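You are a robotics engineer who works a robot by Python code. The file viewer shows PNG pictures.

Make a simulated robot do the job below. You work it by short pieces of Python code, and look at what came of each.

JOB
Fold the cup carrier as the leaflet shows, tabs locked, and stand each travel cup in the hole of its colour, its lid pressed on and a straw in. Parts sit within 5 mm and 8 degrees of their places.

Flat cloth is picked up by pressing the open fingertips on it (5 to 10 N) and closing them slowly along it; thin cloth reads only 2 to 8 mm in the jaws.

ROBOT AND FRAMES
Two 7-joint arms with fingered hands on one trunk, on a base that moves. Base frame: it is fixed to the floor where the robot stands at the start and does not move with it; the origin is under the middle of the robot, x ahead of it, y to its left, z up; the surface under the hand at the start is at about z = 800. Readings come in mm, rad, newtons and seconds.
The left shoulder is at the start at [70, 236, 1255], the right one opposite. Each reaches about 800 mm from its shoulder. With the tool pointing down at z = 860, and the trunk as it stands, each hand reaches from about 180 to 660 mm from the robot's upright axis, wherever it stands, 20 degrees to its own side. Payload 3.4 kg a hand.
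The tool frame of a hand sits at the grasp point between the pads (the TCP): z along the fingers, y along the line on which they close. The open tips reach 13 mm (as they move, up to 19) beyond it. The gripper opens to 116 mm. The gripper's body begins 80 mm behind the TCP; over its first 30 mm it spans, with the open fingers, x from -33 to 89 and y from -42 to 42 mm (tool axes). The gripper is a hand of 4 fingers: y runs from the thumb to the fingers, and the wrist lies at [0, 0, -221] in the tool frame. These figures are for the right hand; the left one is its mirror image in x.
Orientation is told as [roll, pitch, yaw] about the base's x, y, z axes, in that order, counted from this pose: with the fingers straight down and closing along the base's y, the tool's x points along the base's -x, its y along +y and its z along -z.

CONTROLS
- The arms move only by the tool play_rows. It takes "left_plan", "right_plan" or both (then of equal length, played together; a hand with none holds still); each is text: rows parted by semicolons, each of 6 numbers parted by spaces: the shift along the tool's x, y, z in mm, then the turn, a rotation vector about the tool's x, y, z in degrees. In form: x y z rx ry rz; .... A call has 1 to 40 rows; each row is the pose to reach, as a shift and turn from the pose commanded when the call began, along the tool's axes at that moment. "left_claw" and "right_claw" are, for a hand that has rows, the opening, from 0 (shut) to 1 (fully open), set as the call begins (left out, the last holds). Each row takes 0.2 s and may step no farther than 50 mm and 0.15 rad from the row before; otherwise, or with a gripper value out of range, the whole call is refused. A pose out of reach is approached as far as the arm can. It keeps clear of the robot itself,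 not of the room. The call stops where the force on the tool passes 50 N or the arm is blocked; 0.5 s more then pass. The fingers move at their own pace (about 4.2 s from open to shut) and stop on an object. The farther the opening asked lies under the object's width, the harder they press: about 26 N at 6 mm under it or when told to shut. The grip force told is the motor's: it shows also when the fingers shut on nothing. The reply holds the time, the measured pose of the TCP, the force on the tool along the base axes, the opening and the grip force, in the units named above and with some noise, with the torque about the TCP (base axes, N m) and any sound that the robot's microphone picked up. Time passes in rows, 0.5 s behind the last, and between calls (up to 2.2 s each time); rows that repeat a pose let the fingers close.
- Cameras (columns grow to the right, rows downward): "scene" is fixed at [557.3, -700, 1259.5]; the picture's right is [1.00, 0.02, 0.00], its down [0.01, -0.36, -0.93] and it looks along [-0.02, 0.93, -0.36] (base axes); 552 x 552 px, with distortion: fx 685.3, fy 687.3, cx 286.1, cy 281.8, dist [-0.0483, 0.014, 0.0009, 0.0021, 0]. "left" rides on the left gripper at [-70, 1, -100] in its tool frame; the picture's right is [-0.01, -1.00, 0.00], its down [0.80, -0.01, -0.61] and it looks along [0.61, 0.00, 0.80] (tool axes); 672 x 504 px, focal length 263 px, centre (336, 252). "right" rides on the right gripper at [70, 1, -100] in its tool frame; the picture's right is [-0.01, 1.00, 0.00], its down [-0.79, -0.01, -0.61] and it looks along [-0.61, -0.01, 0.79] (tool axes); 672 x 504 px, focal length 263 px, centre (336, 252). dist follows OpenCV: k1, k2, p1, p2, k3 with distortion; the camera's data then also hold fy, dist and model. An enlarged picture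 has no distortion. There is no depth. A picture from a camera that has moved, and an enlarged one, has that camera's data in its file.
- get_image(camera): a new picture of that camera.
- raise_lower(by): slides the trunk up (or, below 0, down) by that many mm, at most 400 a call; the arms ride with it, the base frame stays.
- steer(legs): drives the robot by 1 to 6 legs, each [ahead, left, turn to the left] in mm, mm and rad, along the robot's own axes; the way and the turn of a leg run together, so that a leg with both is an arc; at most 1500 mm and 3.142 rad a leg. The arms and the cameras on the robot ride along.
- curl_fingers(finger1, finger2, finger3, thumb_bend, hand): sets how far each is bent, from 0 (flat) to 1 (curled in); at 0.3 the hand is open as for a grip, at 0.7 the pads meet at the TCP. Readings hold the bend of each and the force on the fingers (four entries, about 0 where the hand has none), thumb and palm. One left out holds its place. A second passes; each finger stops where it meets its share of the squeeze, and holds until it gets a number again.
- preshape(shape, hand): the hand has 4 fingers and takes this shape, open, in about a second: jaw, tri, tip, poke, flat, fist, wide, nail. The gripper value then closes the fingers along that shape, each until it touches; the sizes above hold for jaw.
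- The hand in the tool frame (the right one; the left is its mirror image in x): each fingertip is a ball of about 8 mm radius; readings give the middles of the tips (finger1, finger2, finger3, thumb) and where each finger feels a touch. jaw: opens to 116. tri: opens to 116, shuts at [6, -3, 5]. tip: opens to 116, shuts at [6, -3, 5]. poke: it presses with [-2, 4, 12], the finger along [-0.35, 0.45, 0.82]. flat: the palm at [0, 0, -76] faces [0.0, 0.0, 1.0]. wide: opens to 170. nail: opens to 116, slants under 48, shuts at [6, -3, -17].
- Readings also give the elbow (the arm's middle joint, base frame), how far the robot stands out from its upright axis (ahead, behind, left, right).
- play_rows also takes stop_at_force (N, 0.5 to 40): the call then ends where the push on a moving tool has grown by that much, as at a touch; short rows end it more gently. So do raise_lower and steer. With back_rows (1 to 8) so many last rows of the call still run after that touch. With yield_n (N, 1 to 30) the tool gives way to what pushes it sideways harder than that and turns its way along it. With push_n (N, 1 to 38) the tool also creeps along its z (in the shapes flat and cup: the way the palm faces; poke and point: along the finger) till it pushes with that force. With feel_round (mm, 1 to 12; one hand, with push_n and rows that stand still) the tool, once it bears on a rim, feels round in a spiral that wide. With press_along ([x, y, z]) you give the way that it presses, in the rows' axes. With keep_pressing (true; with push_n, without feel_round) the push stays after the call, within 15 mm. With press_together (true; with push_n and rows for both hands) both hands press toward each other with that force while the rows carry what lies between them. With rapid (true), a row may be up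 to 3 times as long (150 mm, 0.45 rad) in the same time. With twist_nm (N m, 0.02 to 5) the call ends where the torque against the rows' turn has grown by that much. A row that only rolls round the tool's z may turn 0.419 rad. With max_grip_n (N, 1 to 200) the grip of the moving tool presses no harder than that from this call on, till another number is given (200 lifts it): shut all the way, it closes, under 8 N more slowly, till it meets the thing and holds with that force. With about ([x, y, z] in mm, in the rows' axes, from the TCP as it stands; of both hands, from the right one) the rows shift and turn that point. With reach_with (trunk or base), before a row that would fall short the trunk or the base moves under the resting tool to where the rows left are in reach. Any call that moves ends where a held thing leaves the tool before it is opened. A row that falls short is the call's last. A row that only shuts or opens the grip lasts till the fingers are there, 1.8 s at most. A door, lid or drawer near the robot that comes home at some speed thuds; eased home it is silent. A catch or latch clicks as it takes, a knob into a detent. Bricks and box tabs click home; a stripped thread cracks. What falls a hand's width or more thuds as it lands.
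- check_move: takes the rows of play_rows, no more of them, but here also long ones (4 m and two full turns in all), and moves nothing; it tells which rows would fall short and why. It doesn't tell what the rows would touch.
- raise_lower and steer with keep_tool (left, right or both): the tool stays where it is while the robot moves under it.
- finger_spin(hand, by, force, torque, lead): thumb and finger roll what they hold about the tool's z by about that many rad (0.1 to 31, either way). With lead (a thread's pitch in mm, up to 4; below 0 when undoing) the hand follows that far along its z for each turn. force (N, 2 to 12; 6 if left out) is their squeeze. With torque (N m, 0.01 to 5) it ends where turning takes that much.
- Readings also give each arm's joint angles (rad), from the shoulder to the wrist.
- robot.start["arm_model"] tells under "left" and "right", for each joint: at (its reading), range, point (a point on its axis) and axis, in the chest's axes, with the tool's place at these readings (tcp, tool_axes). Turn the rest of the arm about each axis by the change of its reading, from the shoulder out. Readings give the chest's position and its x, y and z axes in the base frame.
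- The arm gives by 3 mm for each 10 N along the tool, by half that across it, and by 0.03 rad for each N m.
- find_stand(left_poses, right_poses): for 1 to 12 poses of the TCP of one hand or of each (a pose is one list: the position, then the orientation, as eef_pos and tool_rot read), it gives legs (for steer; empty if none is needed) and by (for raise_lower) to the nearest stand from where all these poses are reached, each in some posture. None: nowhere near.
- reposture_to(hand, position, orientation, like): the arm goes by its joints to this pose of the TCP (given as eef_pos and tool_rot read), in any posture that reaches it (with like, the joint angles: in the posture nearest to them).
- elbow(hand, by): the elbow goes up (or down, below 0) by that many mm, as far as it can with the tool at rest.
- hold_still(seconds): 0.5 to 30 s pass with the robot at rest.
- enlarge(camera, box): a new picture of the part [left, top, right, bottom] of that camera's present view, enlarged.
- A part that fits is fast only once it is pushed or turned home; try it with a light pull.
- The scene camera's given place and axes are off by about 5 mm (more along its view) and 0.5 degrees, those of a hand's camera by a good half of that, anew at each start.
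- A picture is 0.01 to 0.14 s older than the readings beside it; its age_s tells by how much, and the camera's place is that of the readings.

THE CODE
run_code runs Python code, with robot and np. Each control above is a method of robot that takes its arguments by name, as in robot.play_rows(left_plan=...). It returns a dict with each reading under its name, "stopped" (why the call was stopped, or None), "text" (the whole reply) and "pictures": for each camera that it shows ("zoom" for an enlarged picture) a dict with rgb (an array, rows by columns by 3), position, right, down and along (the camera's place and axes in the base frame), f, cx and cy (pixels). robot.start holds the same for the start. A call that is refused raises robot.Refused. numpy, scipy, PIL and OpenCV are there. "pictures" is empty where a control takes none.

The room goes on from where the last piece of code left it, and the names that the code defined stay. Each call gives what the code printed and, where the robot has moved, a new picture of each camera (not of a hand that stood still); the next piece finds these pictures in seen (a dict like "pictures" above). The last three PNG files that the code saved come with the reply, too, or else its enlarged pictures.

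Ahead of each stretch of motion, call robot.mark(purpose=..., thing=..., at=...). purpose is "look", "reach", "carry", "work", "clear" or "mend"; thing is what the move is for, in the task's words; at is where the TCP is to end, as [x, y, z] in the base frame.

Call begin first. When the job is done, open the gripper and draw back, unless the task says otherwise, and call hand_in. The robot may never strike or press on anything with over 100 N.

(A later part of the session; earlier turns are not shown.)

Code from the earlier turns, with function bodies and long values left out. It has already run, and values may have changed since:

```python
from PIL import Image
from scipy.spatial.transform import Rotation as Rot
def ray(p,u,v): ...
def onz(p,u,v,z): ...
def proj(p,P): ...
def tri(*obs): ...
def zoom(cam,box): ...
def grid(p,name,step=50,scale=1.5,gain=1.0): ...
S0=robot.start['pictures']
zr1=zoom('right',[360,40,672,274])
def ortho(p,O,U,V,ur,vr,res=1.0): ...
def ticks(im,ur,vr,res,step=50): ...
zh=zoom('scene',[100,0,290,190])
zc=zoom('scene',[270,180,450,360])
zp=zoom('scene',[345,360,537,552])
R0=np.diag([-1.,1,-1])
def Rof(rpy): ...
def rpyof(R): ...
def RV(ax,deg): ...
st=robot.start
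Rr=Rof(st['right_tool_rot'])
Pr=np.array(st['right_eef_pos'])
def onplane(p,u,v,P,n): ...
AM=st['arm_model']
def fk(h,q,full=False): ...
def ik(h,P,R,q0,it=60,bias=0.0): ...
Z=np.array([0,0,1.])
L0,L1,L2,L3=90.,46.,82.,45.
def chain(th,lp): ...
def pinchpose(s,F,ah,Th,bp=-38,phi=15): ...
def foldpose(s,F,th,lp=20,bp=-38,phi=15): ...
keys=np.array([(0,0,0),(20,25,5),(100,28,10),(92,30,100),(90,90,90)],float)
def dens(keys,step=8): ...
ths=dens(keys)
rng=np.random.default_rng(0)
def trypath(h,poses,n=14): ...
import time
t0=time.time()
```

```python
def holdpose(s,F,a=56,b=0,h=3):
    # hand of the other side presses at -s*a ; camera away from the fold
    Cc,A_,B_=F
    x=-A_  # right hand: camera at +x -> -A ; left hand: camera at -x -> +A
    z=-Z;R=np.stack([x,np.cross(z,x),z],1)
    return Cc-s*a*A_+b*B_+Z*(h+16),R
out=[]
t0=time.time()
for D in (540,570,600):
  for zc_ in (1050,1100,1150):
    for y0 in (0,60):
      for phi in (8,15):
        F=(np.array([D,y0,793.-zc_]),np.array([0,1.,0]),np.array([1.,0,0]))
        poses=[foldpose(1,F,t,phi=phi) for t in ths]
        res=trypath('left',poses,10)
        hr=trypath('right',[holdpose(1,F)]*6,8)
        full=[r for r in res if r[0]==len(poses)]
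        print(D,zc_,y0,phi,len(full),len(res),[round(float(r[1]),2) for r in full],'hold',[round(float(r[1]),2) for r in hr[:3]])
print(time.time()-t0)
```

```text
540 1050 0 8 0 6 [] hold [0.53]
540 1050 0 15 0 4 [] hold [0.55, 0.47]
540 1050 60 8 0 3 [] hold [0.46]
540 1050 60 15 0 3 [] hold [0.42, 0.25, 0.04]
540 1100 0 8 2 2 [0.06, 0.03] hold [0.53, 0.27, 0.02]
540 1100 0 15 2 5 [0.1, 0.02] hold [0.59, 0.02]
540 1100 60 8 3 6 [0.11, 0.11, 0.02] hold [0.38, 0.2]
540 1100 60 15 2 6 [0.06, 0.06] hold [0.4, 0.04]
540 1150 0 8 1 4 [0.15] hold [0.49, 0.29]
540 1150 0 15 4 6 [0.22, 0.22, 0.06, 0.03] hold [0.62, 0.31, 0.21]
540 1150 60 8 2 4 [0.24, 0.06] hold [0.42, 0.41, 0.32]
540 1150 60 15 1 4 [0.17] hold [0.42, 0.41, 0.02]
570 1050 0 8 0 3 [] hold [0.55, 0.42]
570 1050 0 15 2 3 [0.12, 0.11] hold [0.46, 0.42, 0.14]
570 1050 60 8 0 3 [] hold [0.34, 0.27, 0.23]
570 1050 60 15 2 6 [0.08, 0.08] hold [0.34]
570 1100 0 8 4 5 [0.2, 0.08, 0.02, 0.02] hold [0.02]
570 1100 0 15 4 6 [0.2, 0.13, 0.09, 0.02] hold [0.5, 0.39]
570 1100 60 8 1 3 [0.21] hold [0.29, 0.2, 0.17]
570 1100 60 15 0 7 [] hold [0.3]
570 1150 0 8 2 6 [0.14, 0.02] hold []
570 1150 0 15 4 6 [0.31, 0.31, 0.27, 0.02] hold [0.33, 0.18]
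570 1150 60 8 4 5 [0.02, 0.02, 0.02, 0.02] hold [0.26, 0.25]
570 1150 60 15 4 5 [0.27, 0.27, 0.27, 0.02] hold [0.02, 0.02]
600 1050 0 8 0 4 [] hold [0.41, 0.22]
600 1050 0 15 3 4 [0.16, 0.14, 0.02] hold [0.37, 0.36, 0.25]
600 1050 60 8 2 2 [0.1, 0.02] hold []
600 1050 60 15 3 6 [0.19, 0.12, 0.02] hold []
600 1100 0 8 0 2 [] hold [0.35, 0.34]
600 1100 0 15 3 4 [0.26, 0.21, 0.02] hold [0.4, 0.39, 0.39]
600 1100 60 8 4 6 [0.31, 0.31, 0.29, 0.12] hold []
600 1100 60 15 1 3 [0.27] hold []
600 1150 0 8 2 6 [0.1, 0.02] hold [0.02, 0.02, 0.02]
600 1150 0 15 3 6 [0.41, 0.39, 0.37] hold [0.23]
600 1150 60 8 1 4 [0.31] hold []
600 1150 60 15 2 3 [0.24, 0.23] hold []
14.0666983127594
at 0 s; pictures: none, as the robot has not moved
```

```python
for D,zc_,y0,phi in [(580,1150,0,15),(580,1150,0,20),(570,1180,0,18)]:
    F=(np.array([D,y0,793.-zc_]),np.array([0,1.,0]),np.array([1.,0,0]))
    poses=[foldpose(1,F,t,phi=phi) for t in ths]
    res=trypath('left',poses,30)
    print(D,zc_,phi,[(r[0],round(float(r[1]),2)) for r in res])
    with np.printoptions(precision=2):
        print(np.array([r[3][0] for r in res]))
        print(res[0][3][::4])
    hr=trypath('right',[holdpose(1,F)]*6,20)
    with np.printoptions(precision=2): print('hold',np.array([r[3][-1] for r in hr[:6]]))
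# other things
print('pink lid spout',tri((zp,125,104),(S0['right'],345,224)))
print('teal lid spout',tri((zc,159,293),(zr1,497,319)))
print('straw1 top',tri((zc,217,41),(zr1,543,481)))
print('straw1 socket top',tri((zc,210,298),(zr1,393,367)))
print('teal cup bottom front',onz(zc,314,521,793),'rim L,R',ray(zc,244,283)[1],ray(zc,403,283)[1])
```

```text
580 1150 15 [(39, 0.35), (39, 0.35), (39, 0.35), (39, 0.21), (39, 0.2), (39, 0.16), (39, 0.02), (39, 0.02), (11, 0.04), (11, 0.04), (11, 0.02), (11, 0.02)]
[[ 0.01  0.79 -0.74  1.63 -1.81 -0.55  2.52]
 [-0.04  0.75 -0.66  1.63 -1.89 -0.5   2.55]
 [-0.25  0.27 -0.1   1.63 -0.36  0.26  0.59]
 [ 0.44  0.95 -1.34  1.63 -1.48 -0.84  2.49]
 [ 0.48  0.96 -1.39  1.63 -1.46 -0.86  2.49]
 [ 0.65  0.96 -1.62  1.63 -1.38 -0.95  2.51]
 [-0.12 -0.38  0.5   1.63  1.53 -0.79 -1.9 ]
 [-0.12 -0.38  0.5   1.63  1.53 -0.79 -1.9 ]
 [ 1.29  0.72 -2.52  1.63  2.15  1.35 -0.45]
 [ 1.29  0.72 -2.53  1.63  2.15  1.35 -0.45]
 [ 1.3   0.71 -2.55  1.63  2.17  1.37 -0.45]
 [ 1.3   0.71 -2.55  1.63  2.17  1.37 -0.45]]
[[ 0.01  0.79 -0.74  1.63 -1.81 -0.55  2.52]
 [-0.07  0.83 -0.58  1.92 -1.1  -0.43  1.33]
 [ 0.22  0.94 -0.86  2.12 -0.6  -0.79  0.49]
 [ 0.47  0.73 -1.07  2.15 -0.48 -1.21 -0.23]
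 [ 0.62  0.42 -1.27  1.95 -0.61 -1.51 -0.74]
 [ 0.68  0.25 -1.4   1.73 -0.73 -1.62 -1.13]
 [ 0.71  0.24 -1.47  1.65 -0.83 -1.66 -1.51]
 [ 0.72  0.26 -1.54  1.61 -0.94 -1.65 -1.9 ]
 [ 0.72  0.25 -1.61  1.51 -1.03 -1.6  -2.24]
 [ 0.7   0.19 -1.68  1.33 -1.12 -1.53 -2.5 ]]
hold [[ 1.18  0.04 -1.16  0.77  1.02 -1.55 -2.48]
 [ 1.16  0.03 -1.11  0.77  0.97 -1.56 -2.5 ]
 [ 1.14  0.02 -1.07  0.77  0.93 -1.57 -2.5 ]
 [ 1.12  0.01 -1.    0.77  0.87 -1.59 -2.52]
 [ 1.07 -0.03 -0.87  0.77 -2.42  1.63  0.58]]
580 1150 20 [(39, 0.31), (39, 0.3), (39, 0.27), (39, 0.26), (39, 0.26), (39, 0.07), (39, 0.02), (39, 0.02), (39, 0.02), (39, 0.02), (10, 0.09), (10, 0.07), (10, 0.04), (9, 0.04), (9, 0.02), (8, 0.02)]
[[-0.17  0.58 -0.36  1.6   0.44  0.33  0.05]
 [-0.05  0.76 -0.6   1.6   0.98  0.45 -0.32]
 [-0.02  0.79 -0.67  1.6   1.06  0.48 -0.37]
 [-0.01  0.8  -0.69  1.6   1.08  0.49 -0.38]
 [-0.22 -0.01  0.2   1.6   1.89 -0.58 -1.91]
 [-0.09 -0.33  0.53  1.6   1.51 -0.89 -1.85]
 [-0.06 -0.38  0.59  1.6   1.45 -0.94 -1.85]
 [-0.06 -0.38  0.59  1.6   1.45 -0.94 -1.85]
 [-0.06 -0.38  0.59  1.6   1.45 -0.94 -1.85]
 [-0.06 -0.38  0.59  1.6   1.45 -0.94 -1.85]
 [ 0.5   0.99 -1.42  1.6   1.55  0.81 -0.51]
 [ 1.2   0.84 -2.38  1.6   1.95  1.21 -0.43]
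 [ 1.29  0.76 -2.53  1.6   2.03  1.29 -0.39]
 [-0.21 -0.05  0.24  1.6  -1.31  0.62  1.26]
 [-0.05  0.77 -0.62  1.6  -2.14 -0.45  2.81]
 [-0.13  0.67 -0.47  1.6  -2.41 -0.37  2.98]]
[[-0.17  0.58 -0.36  1.6   0.44  0.33  0.05]
 [-0.26  0.53 -0.19  1.93  0.23 -0.14 -0.26]
 [-0.18  0.46 -0.27  2.15 -0.09 -0.6  -0.49]
 [ 0.06  0.35 -0.58  2.18 -0.46 -1.07 -0.79]
 [ 0.27  0.17 -0.89  1.94 -0.8  -1.35 -1.09]
 [ 0.37  0.07 -1.06  1.69 -1.01 -1.47 -1.36]
 [ 0.42  0.09 -1.16  1.58 -1.14 -1.51 -1.67]
 [ 0.45  0.14 -1.24  1.51 -1.26 -1.5  -1.99]
 [ 0.47  0.16 -1.31  1.4  -1.37 -1.45 -2.27]
 [ 0.49  0.13 -1.39  1.21 -1.47 -1.4  -2.47]]
hold [[ 1.36  0.07 -1.6   0.77  1.45 -1.39 -2.43]
 [ 1.29  0.07 -1.43  0.77 -1.85  1.45  0.7 ]
 [ 1.48  0.05 -1.91  0.77 -1.38  1.27  0.71]
 [ 0.96 -0.18 -0.44  0.77  0.26 -1.71 -2.71]
 [ 1.61 -0.03 -2.26  0.77 -1.01  1.15  0.65]
 [ 1.57  0.01 -2.13  0.77  1.99 -1.19 -2.46]]
570 1180 18 [(39, 0.37), (39, 0.37), (39, 0.37), (39, 0.37), (39, 0.34), (39, 0.3), (39, 0.24), (39, 0.02), (13, 0.04), (13, 0.02), (12, 0.07), (12, 0.04), (11, 0.05), (11, 0.04), (10, 0.02), (10, 0.02), (1, 0.02)]
[[-0.21  0.44 -0.27  1.51  0.16  0.38  0.2 ]
 [-0.25  0.21 -0.04  1.51 -0.57  0.42  0.73]
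 [-0.23  0.36 -0.19  1.51 -0.1   0.38  0.39]
 [-0.24  0.32 -0.15  1.51 -0.22  0.38  0.49]
 [-0.23 -0.02  0.19  1.51 -1.07  0.58  1.03]
 [ 0.09  0.81 -0.89  1.51 -1.93 -0.65  2.7 ]
 [-0.    0.75 -0.74  1.51 -2.07 -0.57  2.76]
 [-0.07 -0.38  0.61  1.51  1.55 -0.92 -1.99]
 [ 0.76  0.9  -1.85  1.51  1.73  1.05 -0.49]
 [ 0.86  0.88 -1.99  1.51  1.79  1.11 -0.48]
 [ 0.92  0.86 -2.08  1.51  1.83  1.14 -0.47]
 [ 1.1   0.77 -2.36  1.51  1.98  1.28 -0.42]
 [-0.24  0.07  0.1   1.51  2.24 -0.51 -2.2 ]
 [ 0.02  0.76 -0.78  1.51  1.1   0.59 -0.4 ]
 [-0.2  -0.14  0.31  1.51 -1.27  0.68  1.1 ]
 [-0.07 -0.38  0.61  1.51 -1.59  0.92  1.15]
 [ 1.2  -0.38  2.53  1.51  0.24 -1.77 -2.64]]
[[-0.21  0.44 -0.27  1.51  0.16  0.38  0.2 ]
 [-0.3   0.45 -0.19  1.85 -0.03 -0.04 -0.08]
 [-0.24  0.45 -0.3   2.08 -0.29 -0.48 -0.33]
 [-0.03  0.36 -0.59  2.13 -0.59 -0.95 -0.68]
 [ 0.16  0.18 -0.88  1.91 -0.91 -1.23 -1.01]
 [ 0.27  0.08 -1.04  1.66 -1.11 -1.37 -1.29]
 [ 0.32  0.09 -1.12  1.55 -1.23 -1.42 -1.61]
 [ 0.35  0.14 -1.19  1.47 -1.35 -1.42 -1.93]
 [ 0.38  0.14 -1.26  1.35 -1.45 -1.4  -2.21]
 [ 0.41  0.1  -1.33  1.13 -1.55 -1.36 -2.42]]
hold [[ 1.3   0.08 -1.62  0.79 -1.72  1.34  0.73]
 [ 1.32  0.08 -1.66  0.79  1.47 -1.32 -2.41]
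 [ 1.39  0.07 -1.82  0.79  1.62 -1.26 -2.4 ]]
pink lid spout (array([672.1,  52.3, 820.2]), [0.1, 0.1])
teal lid spout (array([602.2, 493.1, 817.9]), [0.4, 0.4])
straw1 top (array([627.2, 398.1, 997.1]), [0.9, 0.9])
straw1 socket top (array([627.7, 398. , 850.8]), [1.1, 1.1])
teal cup bottom front [671.3 236.  793. ] rim L,R [ 0.1  0.9 -0.3] [ 0.1  0.9 -0.3]
at 0 s; pictures: none, as the robot has not moved
```

```python
from scipy.interpolate import CubicSpline, PchipInterpolator
from scipy.spatial.transform import Slerp
ST=dict(robot.start)
def upd(r,show=True,hands=('left','right')):
    for k,v in r.items():
        if k!='pictures': ST[k]=v
    if show:
        print('t',r.get('time_s'),'stopped:',r.get('stopped'))
        for h in hands:
            print(' ',h,r[h+'_eef_pos'],r[h+'_tool_rot'],'F',r[h+'_ft_force'],'M',r[h+'_moment'],'w',r[h+'_width'],'g',r[h+'_finger_force'],r[h+'_finger forces'])
        for k,v in r.items():
            if k not in robot.start: print('  ',k,':',v)
        print('  ',r['text'].strip().split('\n')[-1])
    return r
def pose(h): return np.array(ST[h+'_eef_pos'],float),Rof(ST[h+'_tool_rot'])
def drive(x,y,hd,**kw):
    x0,y0,h0=ST['robot x, y, heading'];th=hd-h0
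    d=np.array([[np.cos(h0),np.sin(h0)],[-np.sin(h0),np.cos(h0)]])@np.array([x-x0,y-y0])
    if abs(th)>1e-4:
        V=np.array([[np.sin(th),-(1-np.cos(th))],[1-np.cos(th),np.sin(th)]])/th;d=np.linalg.solve(V,d)
    return upd(robot.steer(legs=[[float(d[0]),float(d[1]),float(th)]],**kw))
def frame(x,y,yaw,z=793.):
    c,s=np.cos(np.radians(yaw)),np.sin(np.radians(yaw))
    return (np.array([x,y,z],float),np.array([-s,c,0]),np.array([c,s,0]))
def mark(p,t,at): robot.mark(purpose=p,thing=t,at=[round(float(v),1) for v in at])
F0=frame(483.3,369.3,9.0)
stand=F0[0]-F0[2]*(32+562)
Ph,Rh=holdpose(1,F0,b=-5)
print(stand,Ph,rpyof(Rh))
mark('reach','cup carrier',Ph)
r=drive(stand[0],stand[1],np.radians(9.0));print(r['robot x, y, heading'])
r=upd(robot.raise_lower(by=-100));print(r['text'])
```

```text
[-103.4  276.4  793. ] [487.1 313.2 812. ] [0.  0.  1.7]
t 2.9 stopped: None
  left [179.3, 657.5, 1066.5] [-0.001, 0.0, 0.159] F [-0.5, 0.6, 0.5] M [0.0, 0.02, -0.04] w 116.0 g 0.1 [0.1, 0.0, 0.1, 0.0, 0.1, 0.0]
  right [357.4, 385.4, 1164.4] [0.0, 0.003, 0.16] F [1.4, 0.9, 0.7] M [0.01, 0.03, -0.01] w 115.7 g 0.0 [0.0, 0.0, 0.0, 0.1, 0.0, 0.0]
   chest axes: [[0.9874, 0.158, -0.0027], [-0.158, 0.9874, -0.0011], [0.0024, 0.0015, 1.0]]
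[-103.8, 277.1, 0.158]
t 4.7 stopped: None
  left [179.0, 657.4, 967.0] [-0.001, -0.001, 0.159] F [0.8, -0.8, 0.2] M [0.0, 0.0, 0.0] w 116.0 g 0.1 [0.0, 0.1, 0.0, 0.0, 0.0, 0.0]
  right [357.8, 384.4, 1066.8] [0.0, 0.003, 0.16] F [0.1, -0.5, -0.8] M [-0.03, 0.01, 0.01] w 115.7 g 0.0 [0.0, 0.0, 0.0, 0.0, 0.1, 0.1]
   chest axes: [[0.9874, 0.158, -0.0022], [-0.158, 0.9874, -0.0015], [0.0019, 0.0018, 1.0]]
time_s: 4.7
left_eef_pos: [179.0, 657.4, 967.0]
left_tool_rot: [-0.001, -0.001, 0.159]
left_ft_force: [0.8, -0.8, 0.2]
left_moment: [0.0, 0.0, 0.0]
left_width: 116.0
left_finger_force: 0.1
left_shape: jaw
left_bend: [0.3, 0.3, 0.3, 0.3]
left_finger forces: [0.0, 0.1, 0.0, 0.0, 0.0, 0.0]
left_fingertips: [[-18.3, 66.2, 5.0], [19.2, 65.5, 5.2], [19.1, -66.4, 5.2], [-18.7, -65.7, 5.0]]
left_joint angles: [0.48, 1.662, -0.375, 2.32, -1.44, 1.593, -0.857]
left_elbow: [-97.4, 793.8, 1174.9]
right_eef_pos: [357.8, 384.4, 1066.8]
right_tool_rot: [0.0, 0.003, 0.16]
right_ft_force: [0.1, -0.5, -0.8]
right_moment: [-0.03, 0.01, 0.01]
right_width: 115.7
right_finger_force: 0.0
right_shape: jaw
right_bend: [0.3, 0.3, 0.3, 0.3]
right_finger forces: [0.0, 0.0, 0.0, 0.0, 0.1, 0.1]
right_fingertips: [[19.3, 66.2, 5.3], [-19.4, 66.5, 5.0], [-18.5, -66.0, 5.6], [19.1, -65.9, 4.2]]
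right_joint angles: [1.559, 0.009, -1.1, 1.255, 1.4, -2.012, -0.367]
right_elbow: [270.2, 118.8, 1163.4]
trunk travel left (down, up): [-661.0, 279.0]
robot x, y, heading: [-103.8, 277.1, 0.158]
stands out: [518.0, 263.0, 579.0, 298.0]
chest position: [-100.0, 276.8, 1153.9]
chest axes: [[0.9874, 0.158, -0.0022], [-0.158, 0.9874, -0.0015], [0.0019, 0.0018, 1.0]]
at 5 s; pictures: scene, right, left
```

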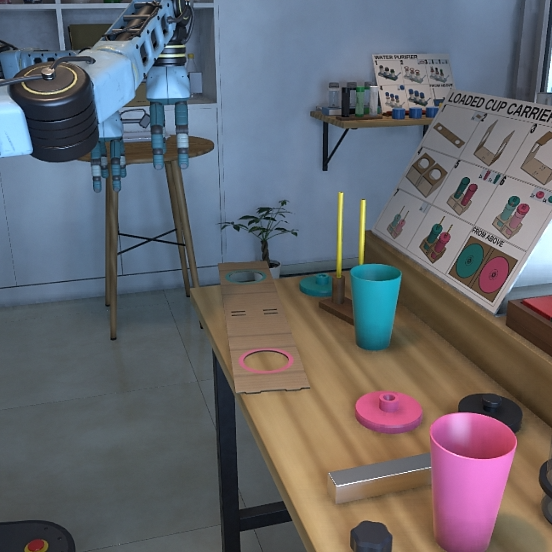

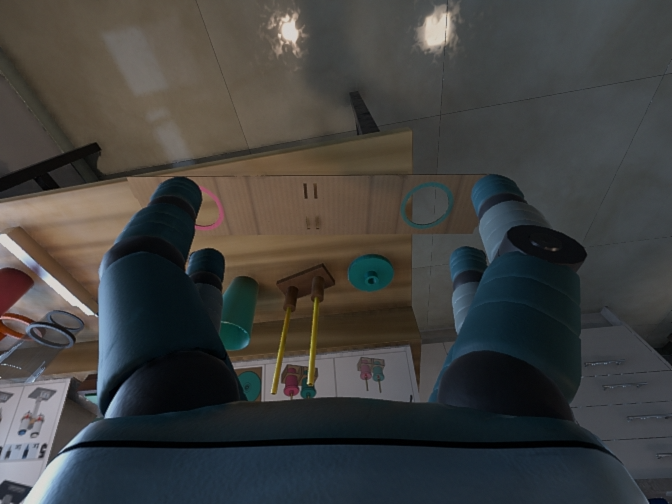

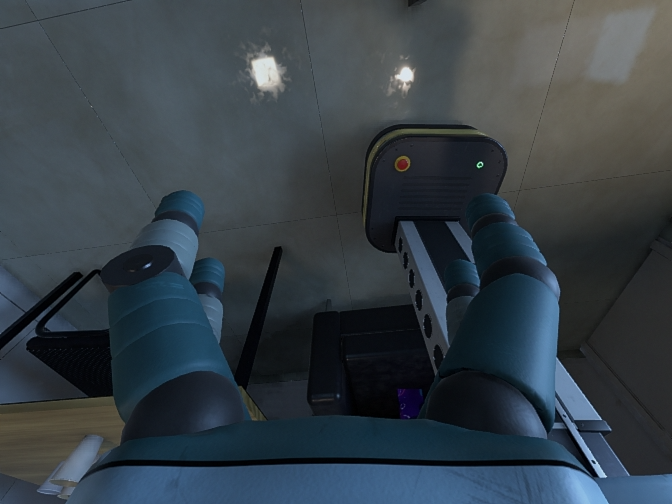

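```python
S1=dict(seen)
zr2=zoom('right',[200,240,420,405])
zr3=zoom('right',[190,120,480,300])
def ease(n):
    t=np.arange(1,n+1)/n
    return 0.35*t+0.65*(3*t**2-2*t**3)
def mkpath(poses,v=35,w=0.11,n=None,smooth=True,flat=False):
    Ps=np.array([p for p,R in poses]);Rs=Rot.from_matrix([R for p,R in poses])
    seg=np.maximum(np.linalg.norm(np.diff(Ps,axis=0),axis=1)/v,(Rs[:-1].inv()*Rs[1:]).magnitude()/w)+1e-6
    s=np.r_[0,np.cumsum(seg)]
    f=PchipInterpolator(s,Ps) if smooth else (lambda t:np.stack([np.interp(t,s,Ps[:,i]) for i in range(3)],1))
    sl=Slerp(s,Rs)
    N=n or max(1,int(np.ceil(s[-1])))
    while True:
        t=np.clip((np.arange(1,N+1)/N if flat else ease(N))*s[-1],0,s[-1])
        P=f(t);R=sl(t)
        dP=np.linalg.norm(np.diff(np.vstack([Ps[:1],P]),axis=0),axis=1).max()
        RR=Rot.concatenate([Rs[:1],R]);dR=(RR[:-1].inv()*RR[1:]).magnitude().max()
        if n or (dP<49 and dR<0.147):break
        N+=1
    return list(zip(P,R.as_matrix()))
def rows(base,path):
    P0,Rb=base
    return '; '.join(' '.join('%.3f'%x for x in np.r_[Rb.T@(P-P0),np.degrees(Rot.from_matrix(Rb.T@R).as_rotvec())]) for P,R in path)
CMD={'left':None,'right':None}
def cur(h): return CMD[h] if CMD[h] is not None else pose(h)
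def play(paths,check=False,show=True,**kw):
    a={h+'_plan':rows(cur(h),p) for h,p in paths.items()}
    if check:
        r=robot.check_move(**a);print(r['text']);return r
    r=upd(robot.play_rows(**a,**kw),show)
    for h,p in paths.items():
        CMD[h]=p[-1]
        P,R=pose(h);e=P-p[-1][0];er=np.degrees(Rot.from_matrix(R@p[-1][1].T).as_rotvec())
        if show: print('  err',h,e,er,'rows',len(p))
        if r['stopped'] or any(k in kw for k in('push_n','yield_n')) or np.linalg.norm(e)>12: CMD[h]=None
    return r
def go(left=None,right=None,v=35,w=0.11,smooth=True,flat=False,nmin=1,**kw):
    W={h:[cur(h)]+list(x) for h,x in (('left',left),('right',right)) if x is not None}
    n=max([nmin]+[len(mkpath(x,v,w,None,smooth,flat)) for x in W.values()])
    return play({h:mkpath(x,v,w,n,smooth,flat) for h,x in W.items()},**kw)
go(right=[(Ph+Z*40,Rh),(Ph,Rh)],check=True)
```

```text
every row is in reach
right fingertips at the last pose, as now bent (base frame): [[425.0, 283.0, 807.0], [419.0, 321.0, 807.0], [549.0, 341.0, 807.0], [555.0, 304.0, 807.0]]
at 5 s; pictures: scene, 019_zoom.png, 020_zoom.png
```

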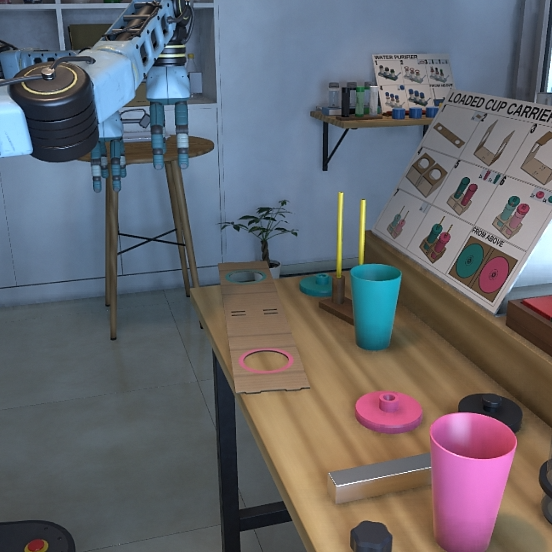

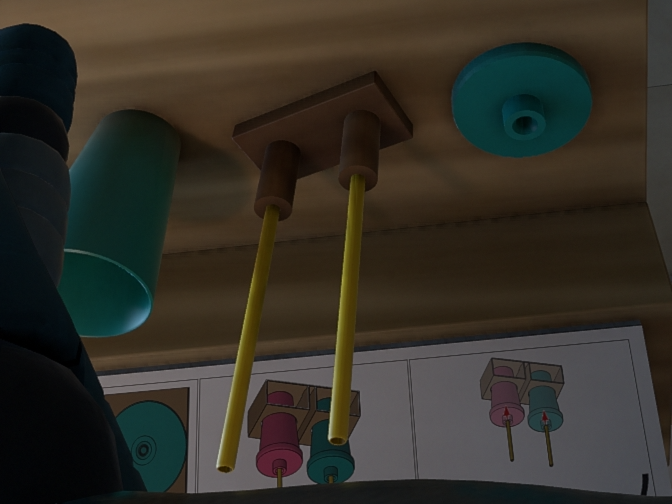

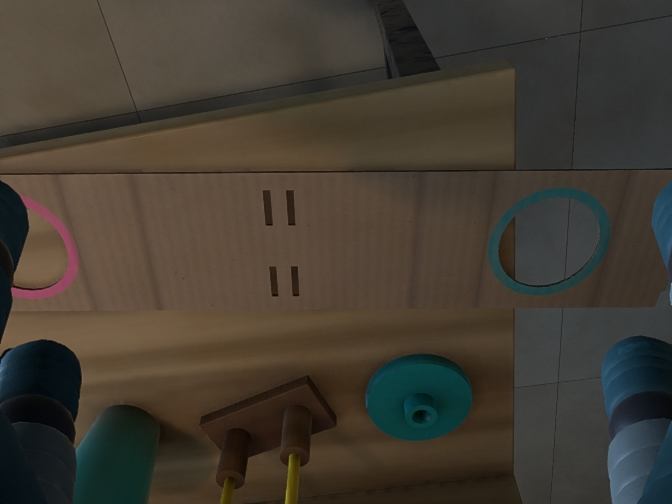

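```python
print(tri((zr1,423.5,114),(zr3,291,208)),tri((zr1,378.5,199.5),(zr3,274,281)))
print('straw1',tri((zc,217,41),(zr2,338,441)),'straw2',tri((zc,286,61),(zr2,225,469)))
Ph,Rh=holdpose(1,F0,b=-3)
mark('reach','cup carrier',Ph)
r=go(right=[(Ph+Z*70,Rh),(Ph+Z*18,Rh)],right_claw=0.45)
print(r['right_fingertips'],r['right_bend'],r['right_joint angles'])
```

```text
(array([455.5, 368.8, 803.8]), [0.0, 0.0]) (array([511.2, 362.8, 803.2]), [0.3, 0.3])
straw1 (array([626.9, 392.3, 999.4]), [1.7, 1.7]) straw2 (array([659.2, 346.1, 999.8]), [1.3, 1.3])
t 9.0 stopped: None
  left [179.6, 657.7, 967.3] [-0.001, 0.0, 0.159] F [1.0, 0.0, -0.6] M [0.01, 0.0, -0.02] w 116.0 g 0.1 [0.1, 0.0, 0.0, 0.1, 0.1, 0.0]
  right [489.9, 312.0, 830.2] [-0.003, 0.0, 1.723] F [-0.4, -1.2, -0.5] M [0.02, 0.01, 0.01] w 51.5 g 0.1 [0.0, 0.2, 0.0, 0.0, 0.0, 0.0]
   right joints allow a turn about the tool's z of : [5.411, -0.524]
   chest axes: [[0.9874, 0.158, -0.0026], [-0.158, 0.9874, -0.0013], [0.0024, 0.0017, 1.0]]
  err right [ 0.8 -1.5  0.2] [ 0.  -0.2 -0.3] rows 16
[[19.7, 34.2, 3.9], [-19.3, 33.3, 3.7], [-19.1, -33.7, 3.6], [18.7, -33.4, 3.7]] [0.52, 0.52, 0.52, 0.52] [1.342, 0.077, -1.487, 0.77, 1.361, -1.449, -2.442]
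at 9 s; pictures: scene, right
```

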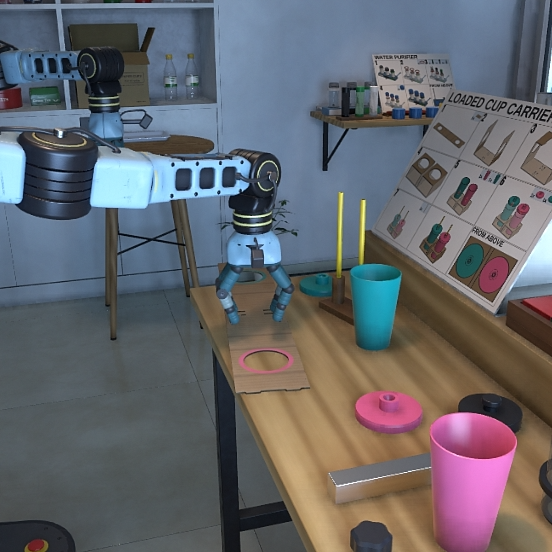

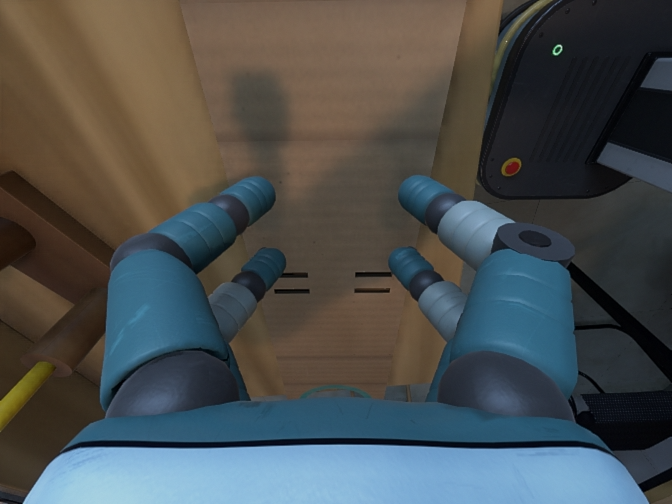

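```python
S2=dict(seen)
Pr,Rr=pose('right')
for n,uv in [('tip',(417,193)),('dip',(446,212)),('pip',(522,262)),('mcp',(495,410))]:
    print(n,Rr.T@(onplane(S2['right'],*uv,Pr+Rr[:,0]*19,Rr[:,0])-Pr))
r=go(right=[(Ph-Z*8,Rh)],v=3,flat=True,stop_at_force=3)
print(r['text'])
```

```text
tip [19.  36.2 12.8]
dip [19.  43.3 -5. ]
pip [ 19.   55.7 -36.4]
mcp [ 19.   27.8 -77.5]
t 10.9 stopped: stopped in row 7 (right hand): the force on the tool changed by as much as was asked; the commanded pose now lies on the row's line, as far along as the tool got
  left [179.7, 657.7, 967.2] [-0.001, 0.0, 0.159] F [0.0, 0.0, -0.3] M [-0.03, -0.02, 0.02] w 116.0 g 0.1 [0.0, 0.1, 0.0, 0.0, 0.0, 0.0]
  right [489.4, 313.0, 816.8] [-0.001, 0.0, 1.723] F [0.1, -0.3, 0.0] M [0.01, 0.0, -0.03] w 52.3 g 0.1 [0.1, 0.2, 0.0, 0.1, 0.1, 0.0]
   right joints allow a turn about the tool's z of : [5.585, -0.524]
   stopped in row 7 (right hand) : the force on the tool changed by as much as was asked; the commanded pose now lies on the row's line, as far along as the tool got
   stopped in row 7 (right hand): the force on the tool changed by as much as was asked; the commanded pose now lies on the row's line, as far along as the tool got
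  err right [ 0.3 -0.5 12.8] [ 0.  -0.1 -0.3] rows 9
time_s: 10.9
left_eef_pos: [179.7, 657.7, 967.2]
left_tool_rot: [-0.001, 0.0, 0.159]
left_ft_force: [0.0, 0.0, -0.3]
left_moment: [-0.03, -0.02, 0.02]
left_width: 116.0
left_finger_force: 0.1
left_shape: jaw
left_bend: [0.3, 0.3, 0.3, 0.3]
left_finger forces: [0.0, 0.1, 0.0, 0.0, 0.0, 0.0]
left_fingertips: [[-18.3, 66.2, 5.0], [19.2, 65.5, 5.2], [19.1, -66.4, 5.2], [-18.7, -65.7, 5.0]]
left_joint angles: [0.48, 1.658, -0.375, 2.32, -1.442, 1.595, -0.857]
left_elbow: [-95.8, 789.8, 1177.2]
right_eef_pos: [489.4, 313.0, 816.8]
right_tool_rot: [-0.001, 0.0, 1.723]
right_ft_force: [0.1, -0.3, 0.0]
right_moment: [0.01, 0.0, -0.03]
right_width: 52.3
right_finger_force: 0.1
right_shape: jaw
right_bend: [0.52, 0.52, 0.52, 0.52]
right_finger forces: [0.1, 0.2, 0.0, 0.1, 0.1, 0.0]
right_fingertips: [[19.7, 34.2, 3.9], [-19.3, 33.3, 3.7], [-19.1, -33.7, 3.6], [18.7, -33.4, 3.7]]
right_joint angles: [1.319, 0.058, -1.489, 0.733, 1.349, -1.428, -2.454]
right_elbow: [264.4, 104.4, 1085.9]
right joints allow a turn about the tool's z of: [5.585, -0.524]
trunk travel left (down, up): [-661.0, 279.0]
robot x, y, heading: [-103.8, 277.1, 0.158]
stands out: [656.0, 263.0, 579.0, 294.0]
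chest position: [-99.8, 277.3, 1154.8]
chest axes: [[0.9874, 0.158, -0.0027], [-0.158, 0.9874, -0.0013], [0.0024, 0.0017, 1.0]]
stopped in row 7 (right hand): the force on the tool changed by as much as was asked; the commanded pose now lies on the row's line, as far along as the tool got
at 11 s; pictures: scene, right
```

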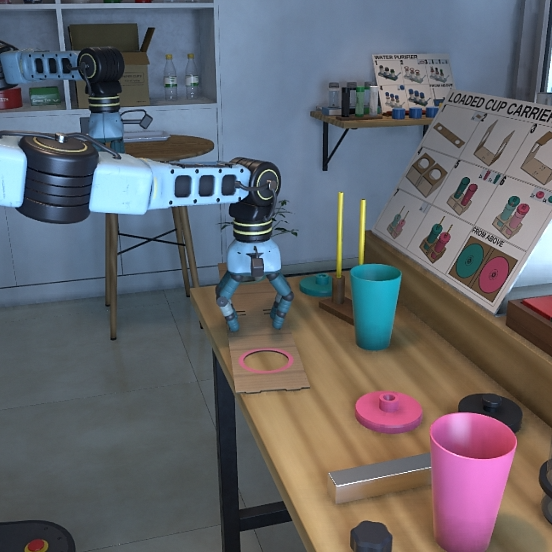

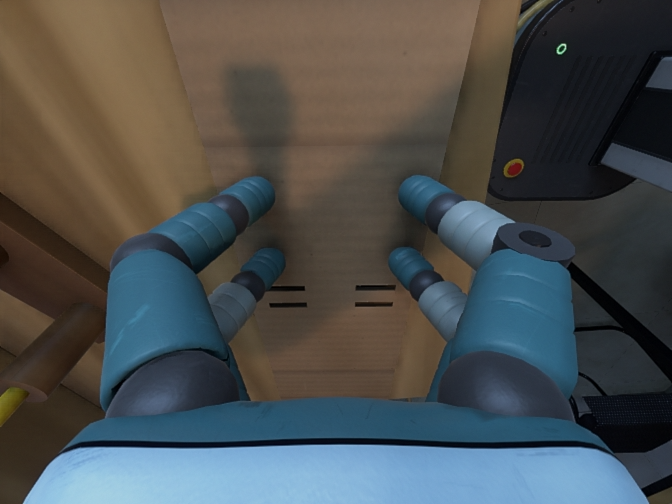

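```python
S3=dict(seen)
P,R=pose('right')
tgt=P-F0[2]*32
mark('work','cup carrier',tgt)
path=[(P,R)]*3+mkpath([(P,R),(tgt,R)],n=7)
r=play({'right':path},push_n=9,keep_pressing=True)
```

```text
t 13.5 stopped: None
  left [178.3, 657.5, 965.8] [-0.001, 0.0, 0.159] F [-1.1, 0.0, 0.3] M [-0.02, -0.01, -0.01] w 116.0 g 0.1 [0.0, 0.0, 0.0, 0.1, 0.0, 0.1]
  right [457.2, 308.2, 813.1] [-0.008, 0.003, 1.725] F [0.5, 0.9, 2.7] M [-0.01, -0.1, 0.03] w 34.0 g 5.9 [0.0, 0.0, 0.0, 0.0, 2.3, 0.1]
   right_still pressing with : 9
   right_touch : [None, None, None, [18.7, -21.4, 11.5]]
   right joints allow a turn about the tool's z of : [5.411, -0.698]
   chest axes: [[0.9874, 0.1579, -0.0018], [-0.1579, 0.9874, -0.0013], [0.0015, 0.0016, 1.0]]
  err right [-0.6  0.2 -3.7] [-0.1 -0.4  0.1] rows 10
at 14 s; pictures: scene, right
```

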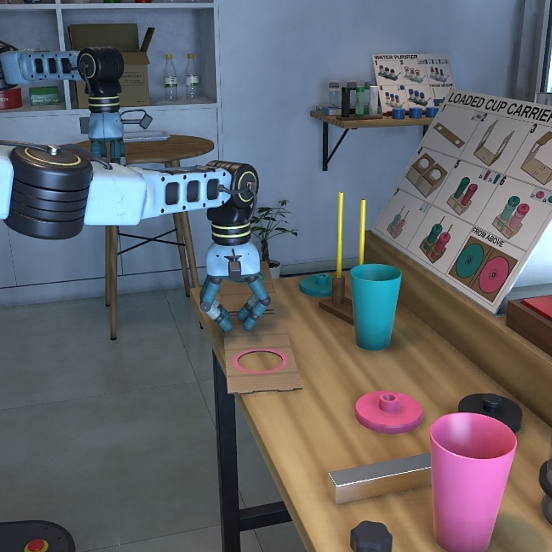

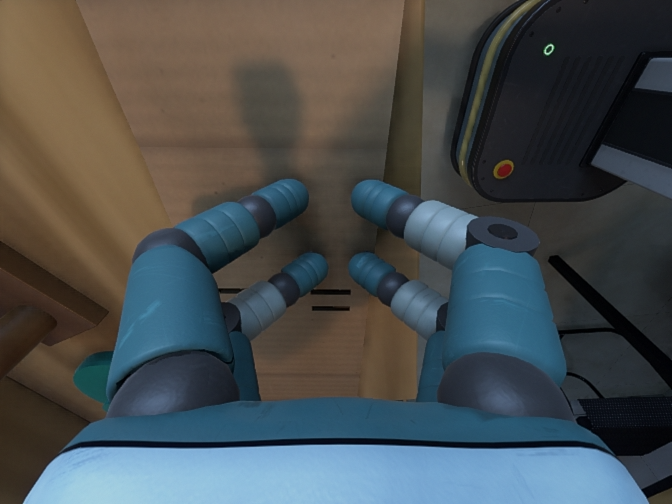

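```python
print(r['text'])
g=robot.get_image(camera='right');print(g['text'])
pr=g['pictures']['right']
zs2=zoom('scene',[170,245,330,405])
def cview(p,F,h=3,ur=(-290,290),vr=(-80,80),res=0.4,gain=1.4):
    return ticks(np.clip(ortho(p,F[0]+Z*h,F[1],F[2],ur,vr,res)*gain,0,255).astype(np.uint8),ur,vr,res,20)
F0=frame(483.3,365.8,9.0,800.5)
Image.fromarray(np.vstack([cview(p,F0) for p in (zr1,zr3,S3['right'],pr)])).save('a.png')
Image.fromarray(pr['rgb']).save('b.png');Image.fromarray(zs2['rgb']).save('c.png')
```

```text
time_s: 13.5
left_eef_pos: [178.3, 657.5, 965.8]
left_tool_rot: [-0.001, 0.0, 0.159]
left_ft_force: [-1.1, 0.0, 0.3]
left_moment: [-0.02, -0.01, -0.01]
left_width: 116.0
left_finger_force: 0.1
left_shape: jaw
left_bend: [0.3, 0.3, 0.3, 0.3]
left_finger forces: [0.0, 0.0, 0.0, 0.1, 0.0, 0.1]
left_fingertips: [[-18.3, 66.2, 5.0], [19.2, 65.5, 5.2], [19.1, -66.4, 5.2], [-18.7, -65.7, 5.0]]
left_joint angles: [0.48, 1.656, -0.375, 2.318, -1.442, 1.597, -0.857]
left_elbow: [-97.2, 789.9, 1177.1]
right_eef_pos: [457.2, 308.2, 813.1]
right_tool_rot: [-0.008, 0.003, 1.725]
right_ft_force: [0.5, 0.9, 2.7]
right_still pressing with: 9
right_moment: [-0.01, -0.1, 0.03]
right_width: 34.0
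right_finger_force: 5.9
right_shape: jaw
right_bend: [0.65, 0.65, 0.67, 0.57]
right_finger forces: [0.0, 0.0, 0.0, 0.0, 2.3, 0.1]
right_fingertips: [[19.6, 17.3, 1.0], [-19.0, 17.0, 0.9], [-18.9, -15.0, -0.1], [19.2, -21.3, 1.0]]
right_touch: [-, -, -, [18.7, -21.4, 11.5]]
right_joint angles: [1.29, 0.199, -1.496, 1.038, 1.314, -1.442, -2.292]
right_elbow: [268.5, 64.9, 1081.2]
right joints allow a turn about the tool's z of: [5.411, -0.698]
trunk travel left (down, up): [-661.0, 279.0]
robot x, y, heading: [-103.8, 277.1, 0.158]
stands out: [619.0, 263.0, 579.0, 329.0]
chest position: [-99.9, 277.2, 1154.9]
chest axes: [[0.9874, 0.1579, -0.0018], [-0.1579, 0.9874, -0.0013], [0.0015, 0.0016, 1.0]]
taken
at 14 s; pictures: a.png, b.png, c.png
```

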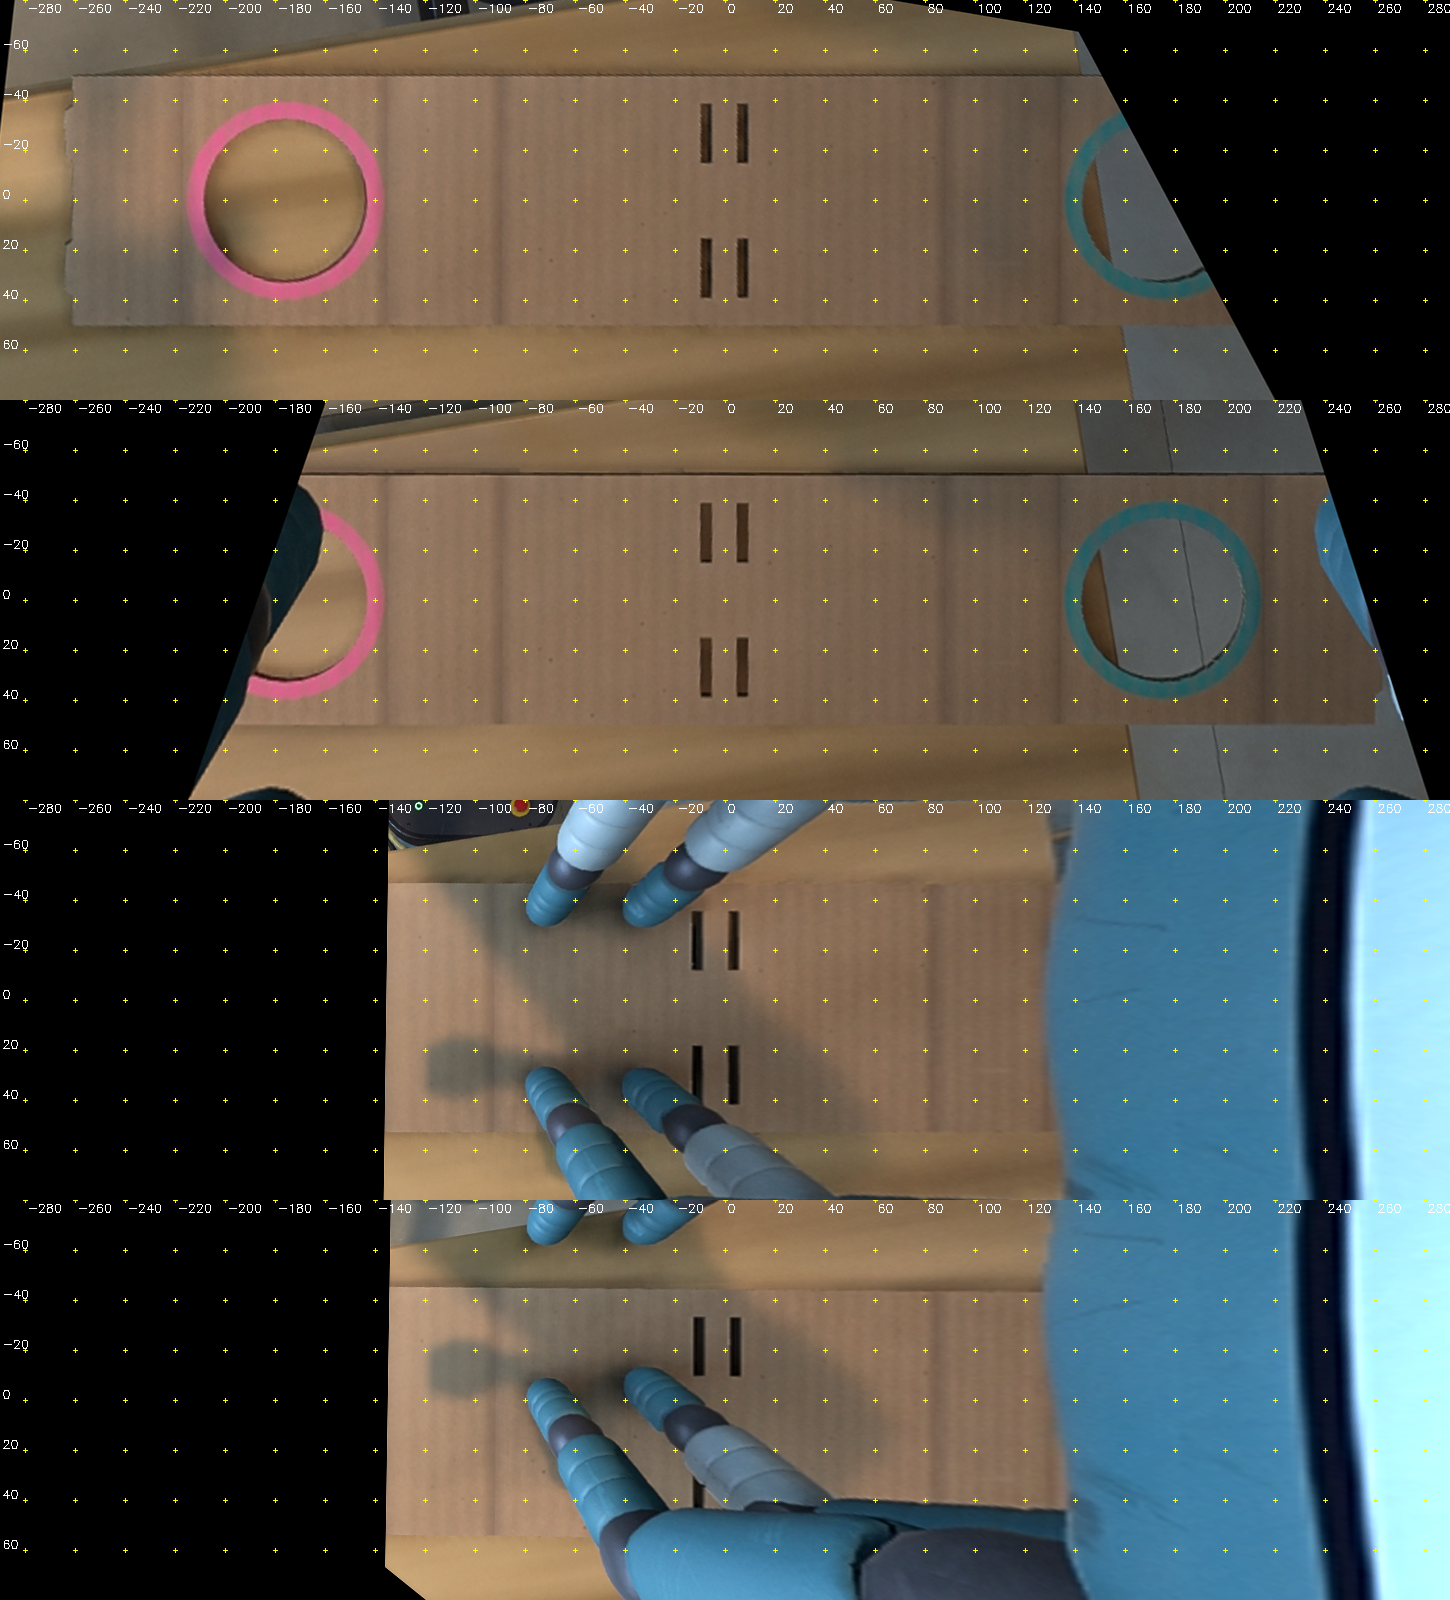

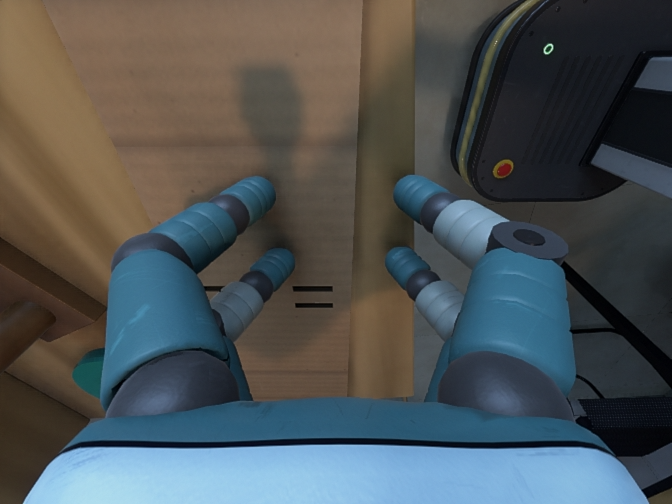

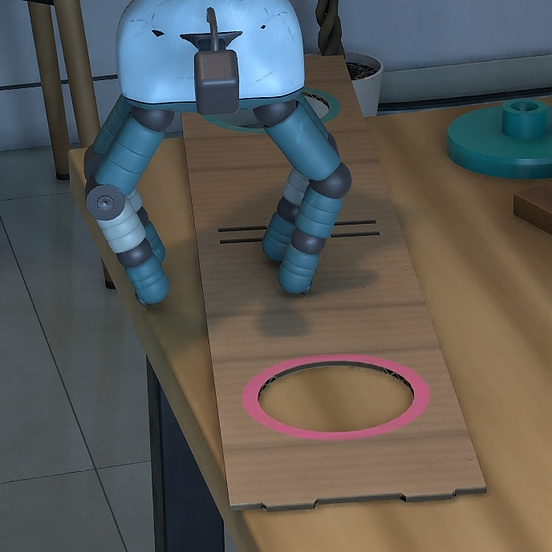

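```python
r=upd(robot.hold_still(seconds=0.5),False);print(r['text'])
```

```text
time_s: 14.6
left_eef_pos: [177.9, 657.4, 965.9]
left_tool_rot: [-0.001, 0.0, 0.159]
left_ft_force: [0.5, 0.3, 0.1]
left_mean force: [-0.16, -0.04, -0.14]
left_moment: [0.02, 0.0, -0.01]
left_width: 116.0
left_finger_force: 0.2
left_shape: jaw
left_bend: [0.3, 0.3, 0.3, 0.3]
left_finger forces: [0.0, 0.0, 0.0, 0.0, 0.0, 0.0]
left_fingertips: [[-18.3, 66.2, 5.0], [19.2, 65.5, 5.2], [19.1, -66.4, 5.2], [-18.7, -65.7, 5.0]]
left_joint angles: [0.478, 1.651, -0.374, 2.314, -1.445, 1.6, -0.859]
left_elbow: [-94.1, 792.2, 1176.1]
right_eef_pos: [456.9, 308.5, 815.2]
right_tool_rot: [-0.015, -0.002, 1.724]
right_ft_force: [-2.7, -1.7, 9.9]
right_mean force: [-3.87, -1.11, 10.56]
right_still pressing with: 9
right_moment: [0.16, -0.28, 0.04]
right_width: 61.1
right_finger_force: 0.1
right_shape: jaw
right_bend: [0.52, 0.52, 0.53, 0.46]
right_finger forces: [0.1, 0.1, 7.4, 0.0, 1.7, 0.0]
right_fingertips: [[19.0, 33.9, 4.7], [-18.4, 34.6, 3.5], [-18.8, -31.8, 3.3], [18.8, -43.5, 4.4]]
right_touch: [-, -, [-17.9, -34.5, 13.6], [18.6, -47.1, 13.1]]
right_joint angles: [1.29, 0.204, -1.494, 1.047, 1.314, -1.438, -2.286]
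right_elbow: [267.6, 67.2, 1080.1]
trunk travel left (down, up): [-661.0, 279.0]
robot x, y, heading: [-103.8, 277.1, 0.158]
stands out: [624.0, 263.0, 579.0, 330.0]
chest position: [-101.0, 275.9, 1153.4]
chest axes: [[0.9874, 0.158, -0.0006], [-0.158, 0.9874, -0.0012], [0.0004, 0.0013, 1.0]]
at 15 s; pictures: scene, right
```

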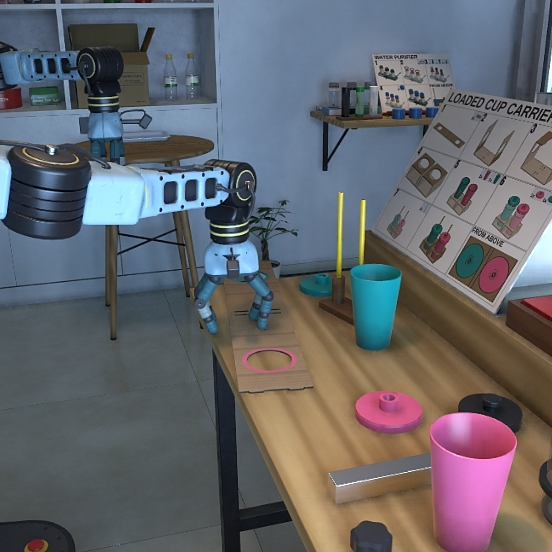

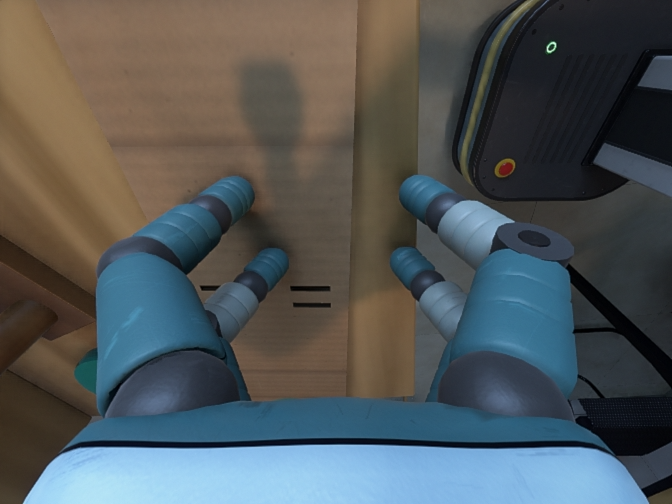

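```python
P,R=pose('right')
Ph,Rh=holdpose(1,F0,b=4);Ph[2]=830
mark('mend','cup carrier',Ph)
CMD['right']=(P-Z*2,Rh)
r=go(right=[(P+Z*10,Rh),(Ph,Rh)],v=12)
CMD['right']=None
r=upd(robot.preshape(shape='flat',hand='right'));print(r['right_fingertips'],r['right_bend'])
```

```text
t 16.2 stopped: None
  left [178.8, 657.5, 965.9] [-0.001, 0.0, 0.159] F [-0.6, -0.1, 0.4] M [-0.01, -0.02, 0.0] w 116.0 g 0.0 [0.1, 0.0, 0.0, 0.0, 0.1, 0.0]
  right [495.5, 310.6, 829.1] [0.001, 0.001, 1.724] F [0.7, -0.1, -0.1] M [-0.01, 0.01, -0.01] w 52.2 g 0.0 [0.0, 0.1, 0.0, 0.0, 0.0, 0.1]
   right joints allow a turn about the tool's z of : [5.585, -0.524]
   chest axes: [[0.9874, 0.158, -0.0026], [-0.158, 0.9874, -0.0014], [0.0024, 0.0018, 1.0]]
  err right [-0.5 -0.5 -0.9] [-0.1  0.  -0.2] rows 5
t 17.1 stopped: None
  left [178.6, 657.3, 967.4] [-0.001, 0.0, 0.159] F [0.1, -0.5, 0.7] M [-0.01, 0.05, -0.02] w 116.0 g 0.1 [0.1, 0.1, 0.0, 0.0, 0.0, 0.1]
  right [495.8, 310.7, 829.0] [-0.001, 0.002, 1.724] F [-0.8, -0.1, -0.3] M [-0.01, 0.0, 0.01] w 0.1 g 0.1 [0.0, 0.0, 0.0, 0.1, 0.0, 0.0]
   chest axes: [[0.9874, 0.158, -0.0026], [-0.158, 0.9874, -0.0013], [0.0024, 0.0017, 1.0]]
[[18.8, 29.2, 14.6], [-19.2, 14.2, 13.9], [-18.8, -13.2, 12.9], [18.3, 18.8, 2.7]] [0.52, 0.62, 0.63, 0.0]
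at 17 s; pictures: scene, right
```

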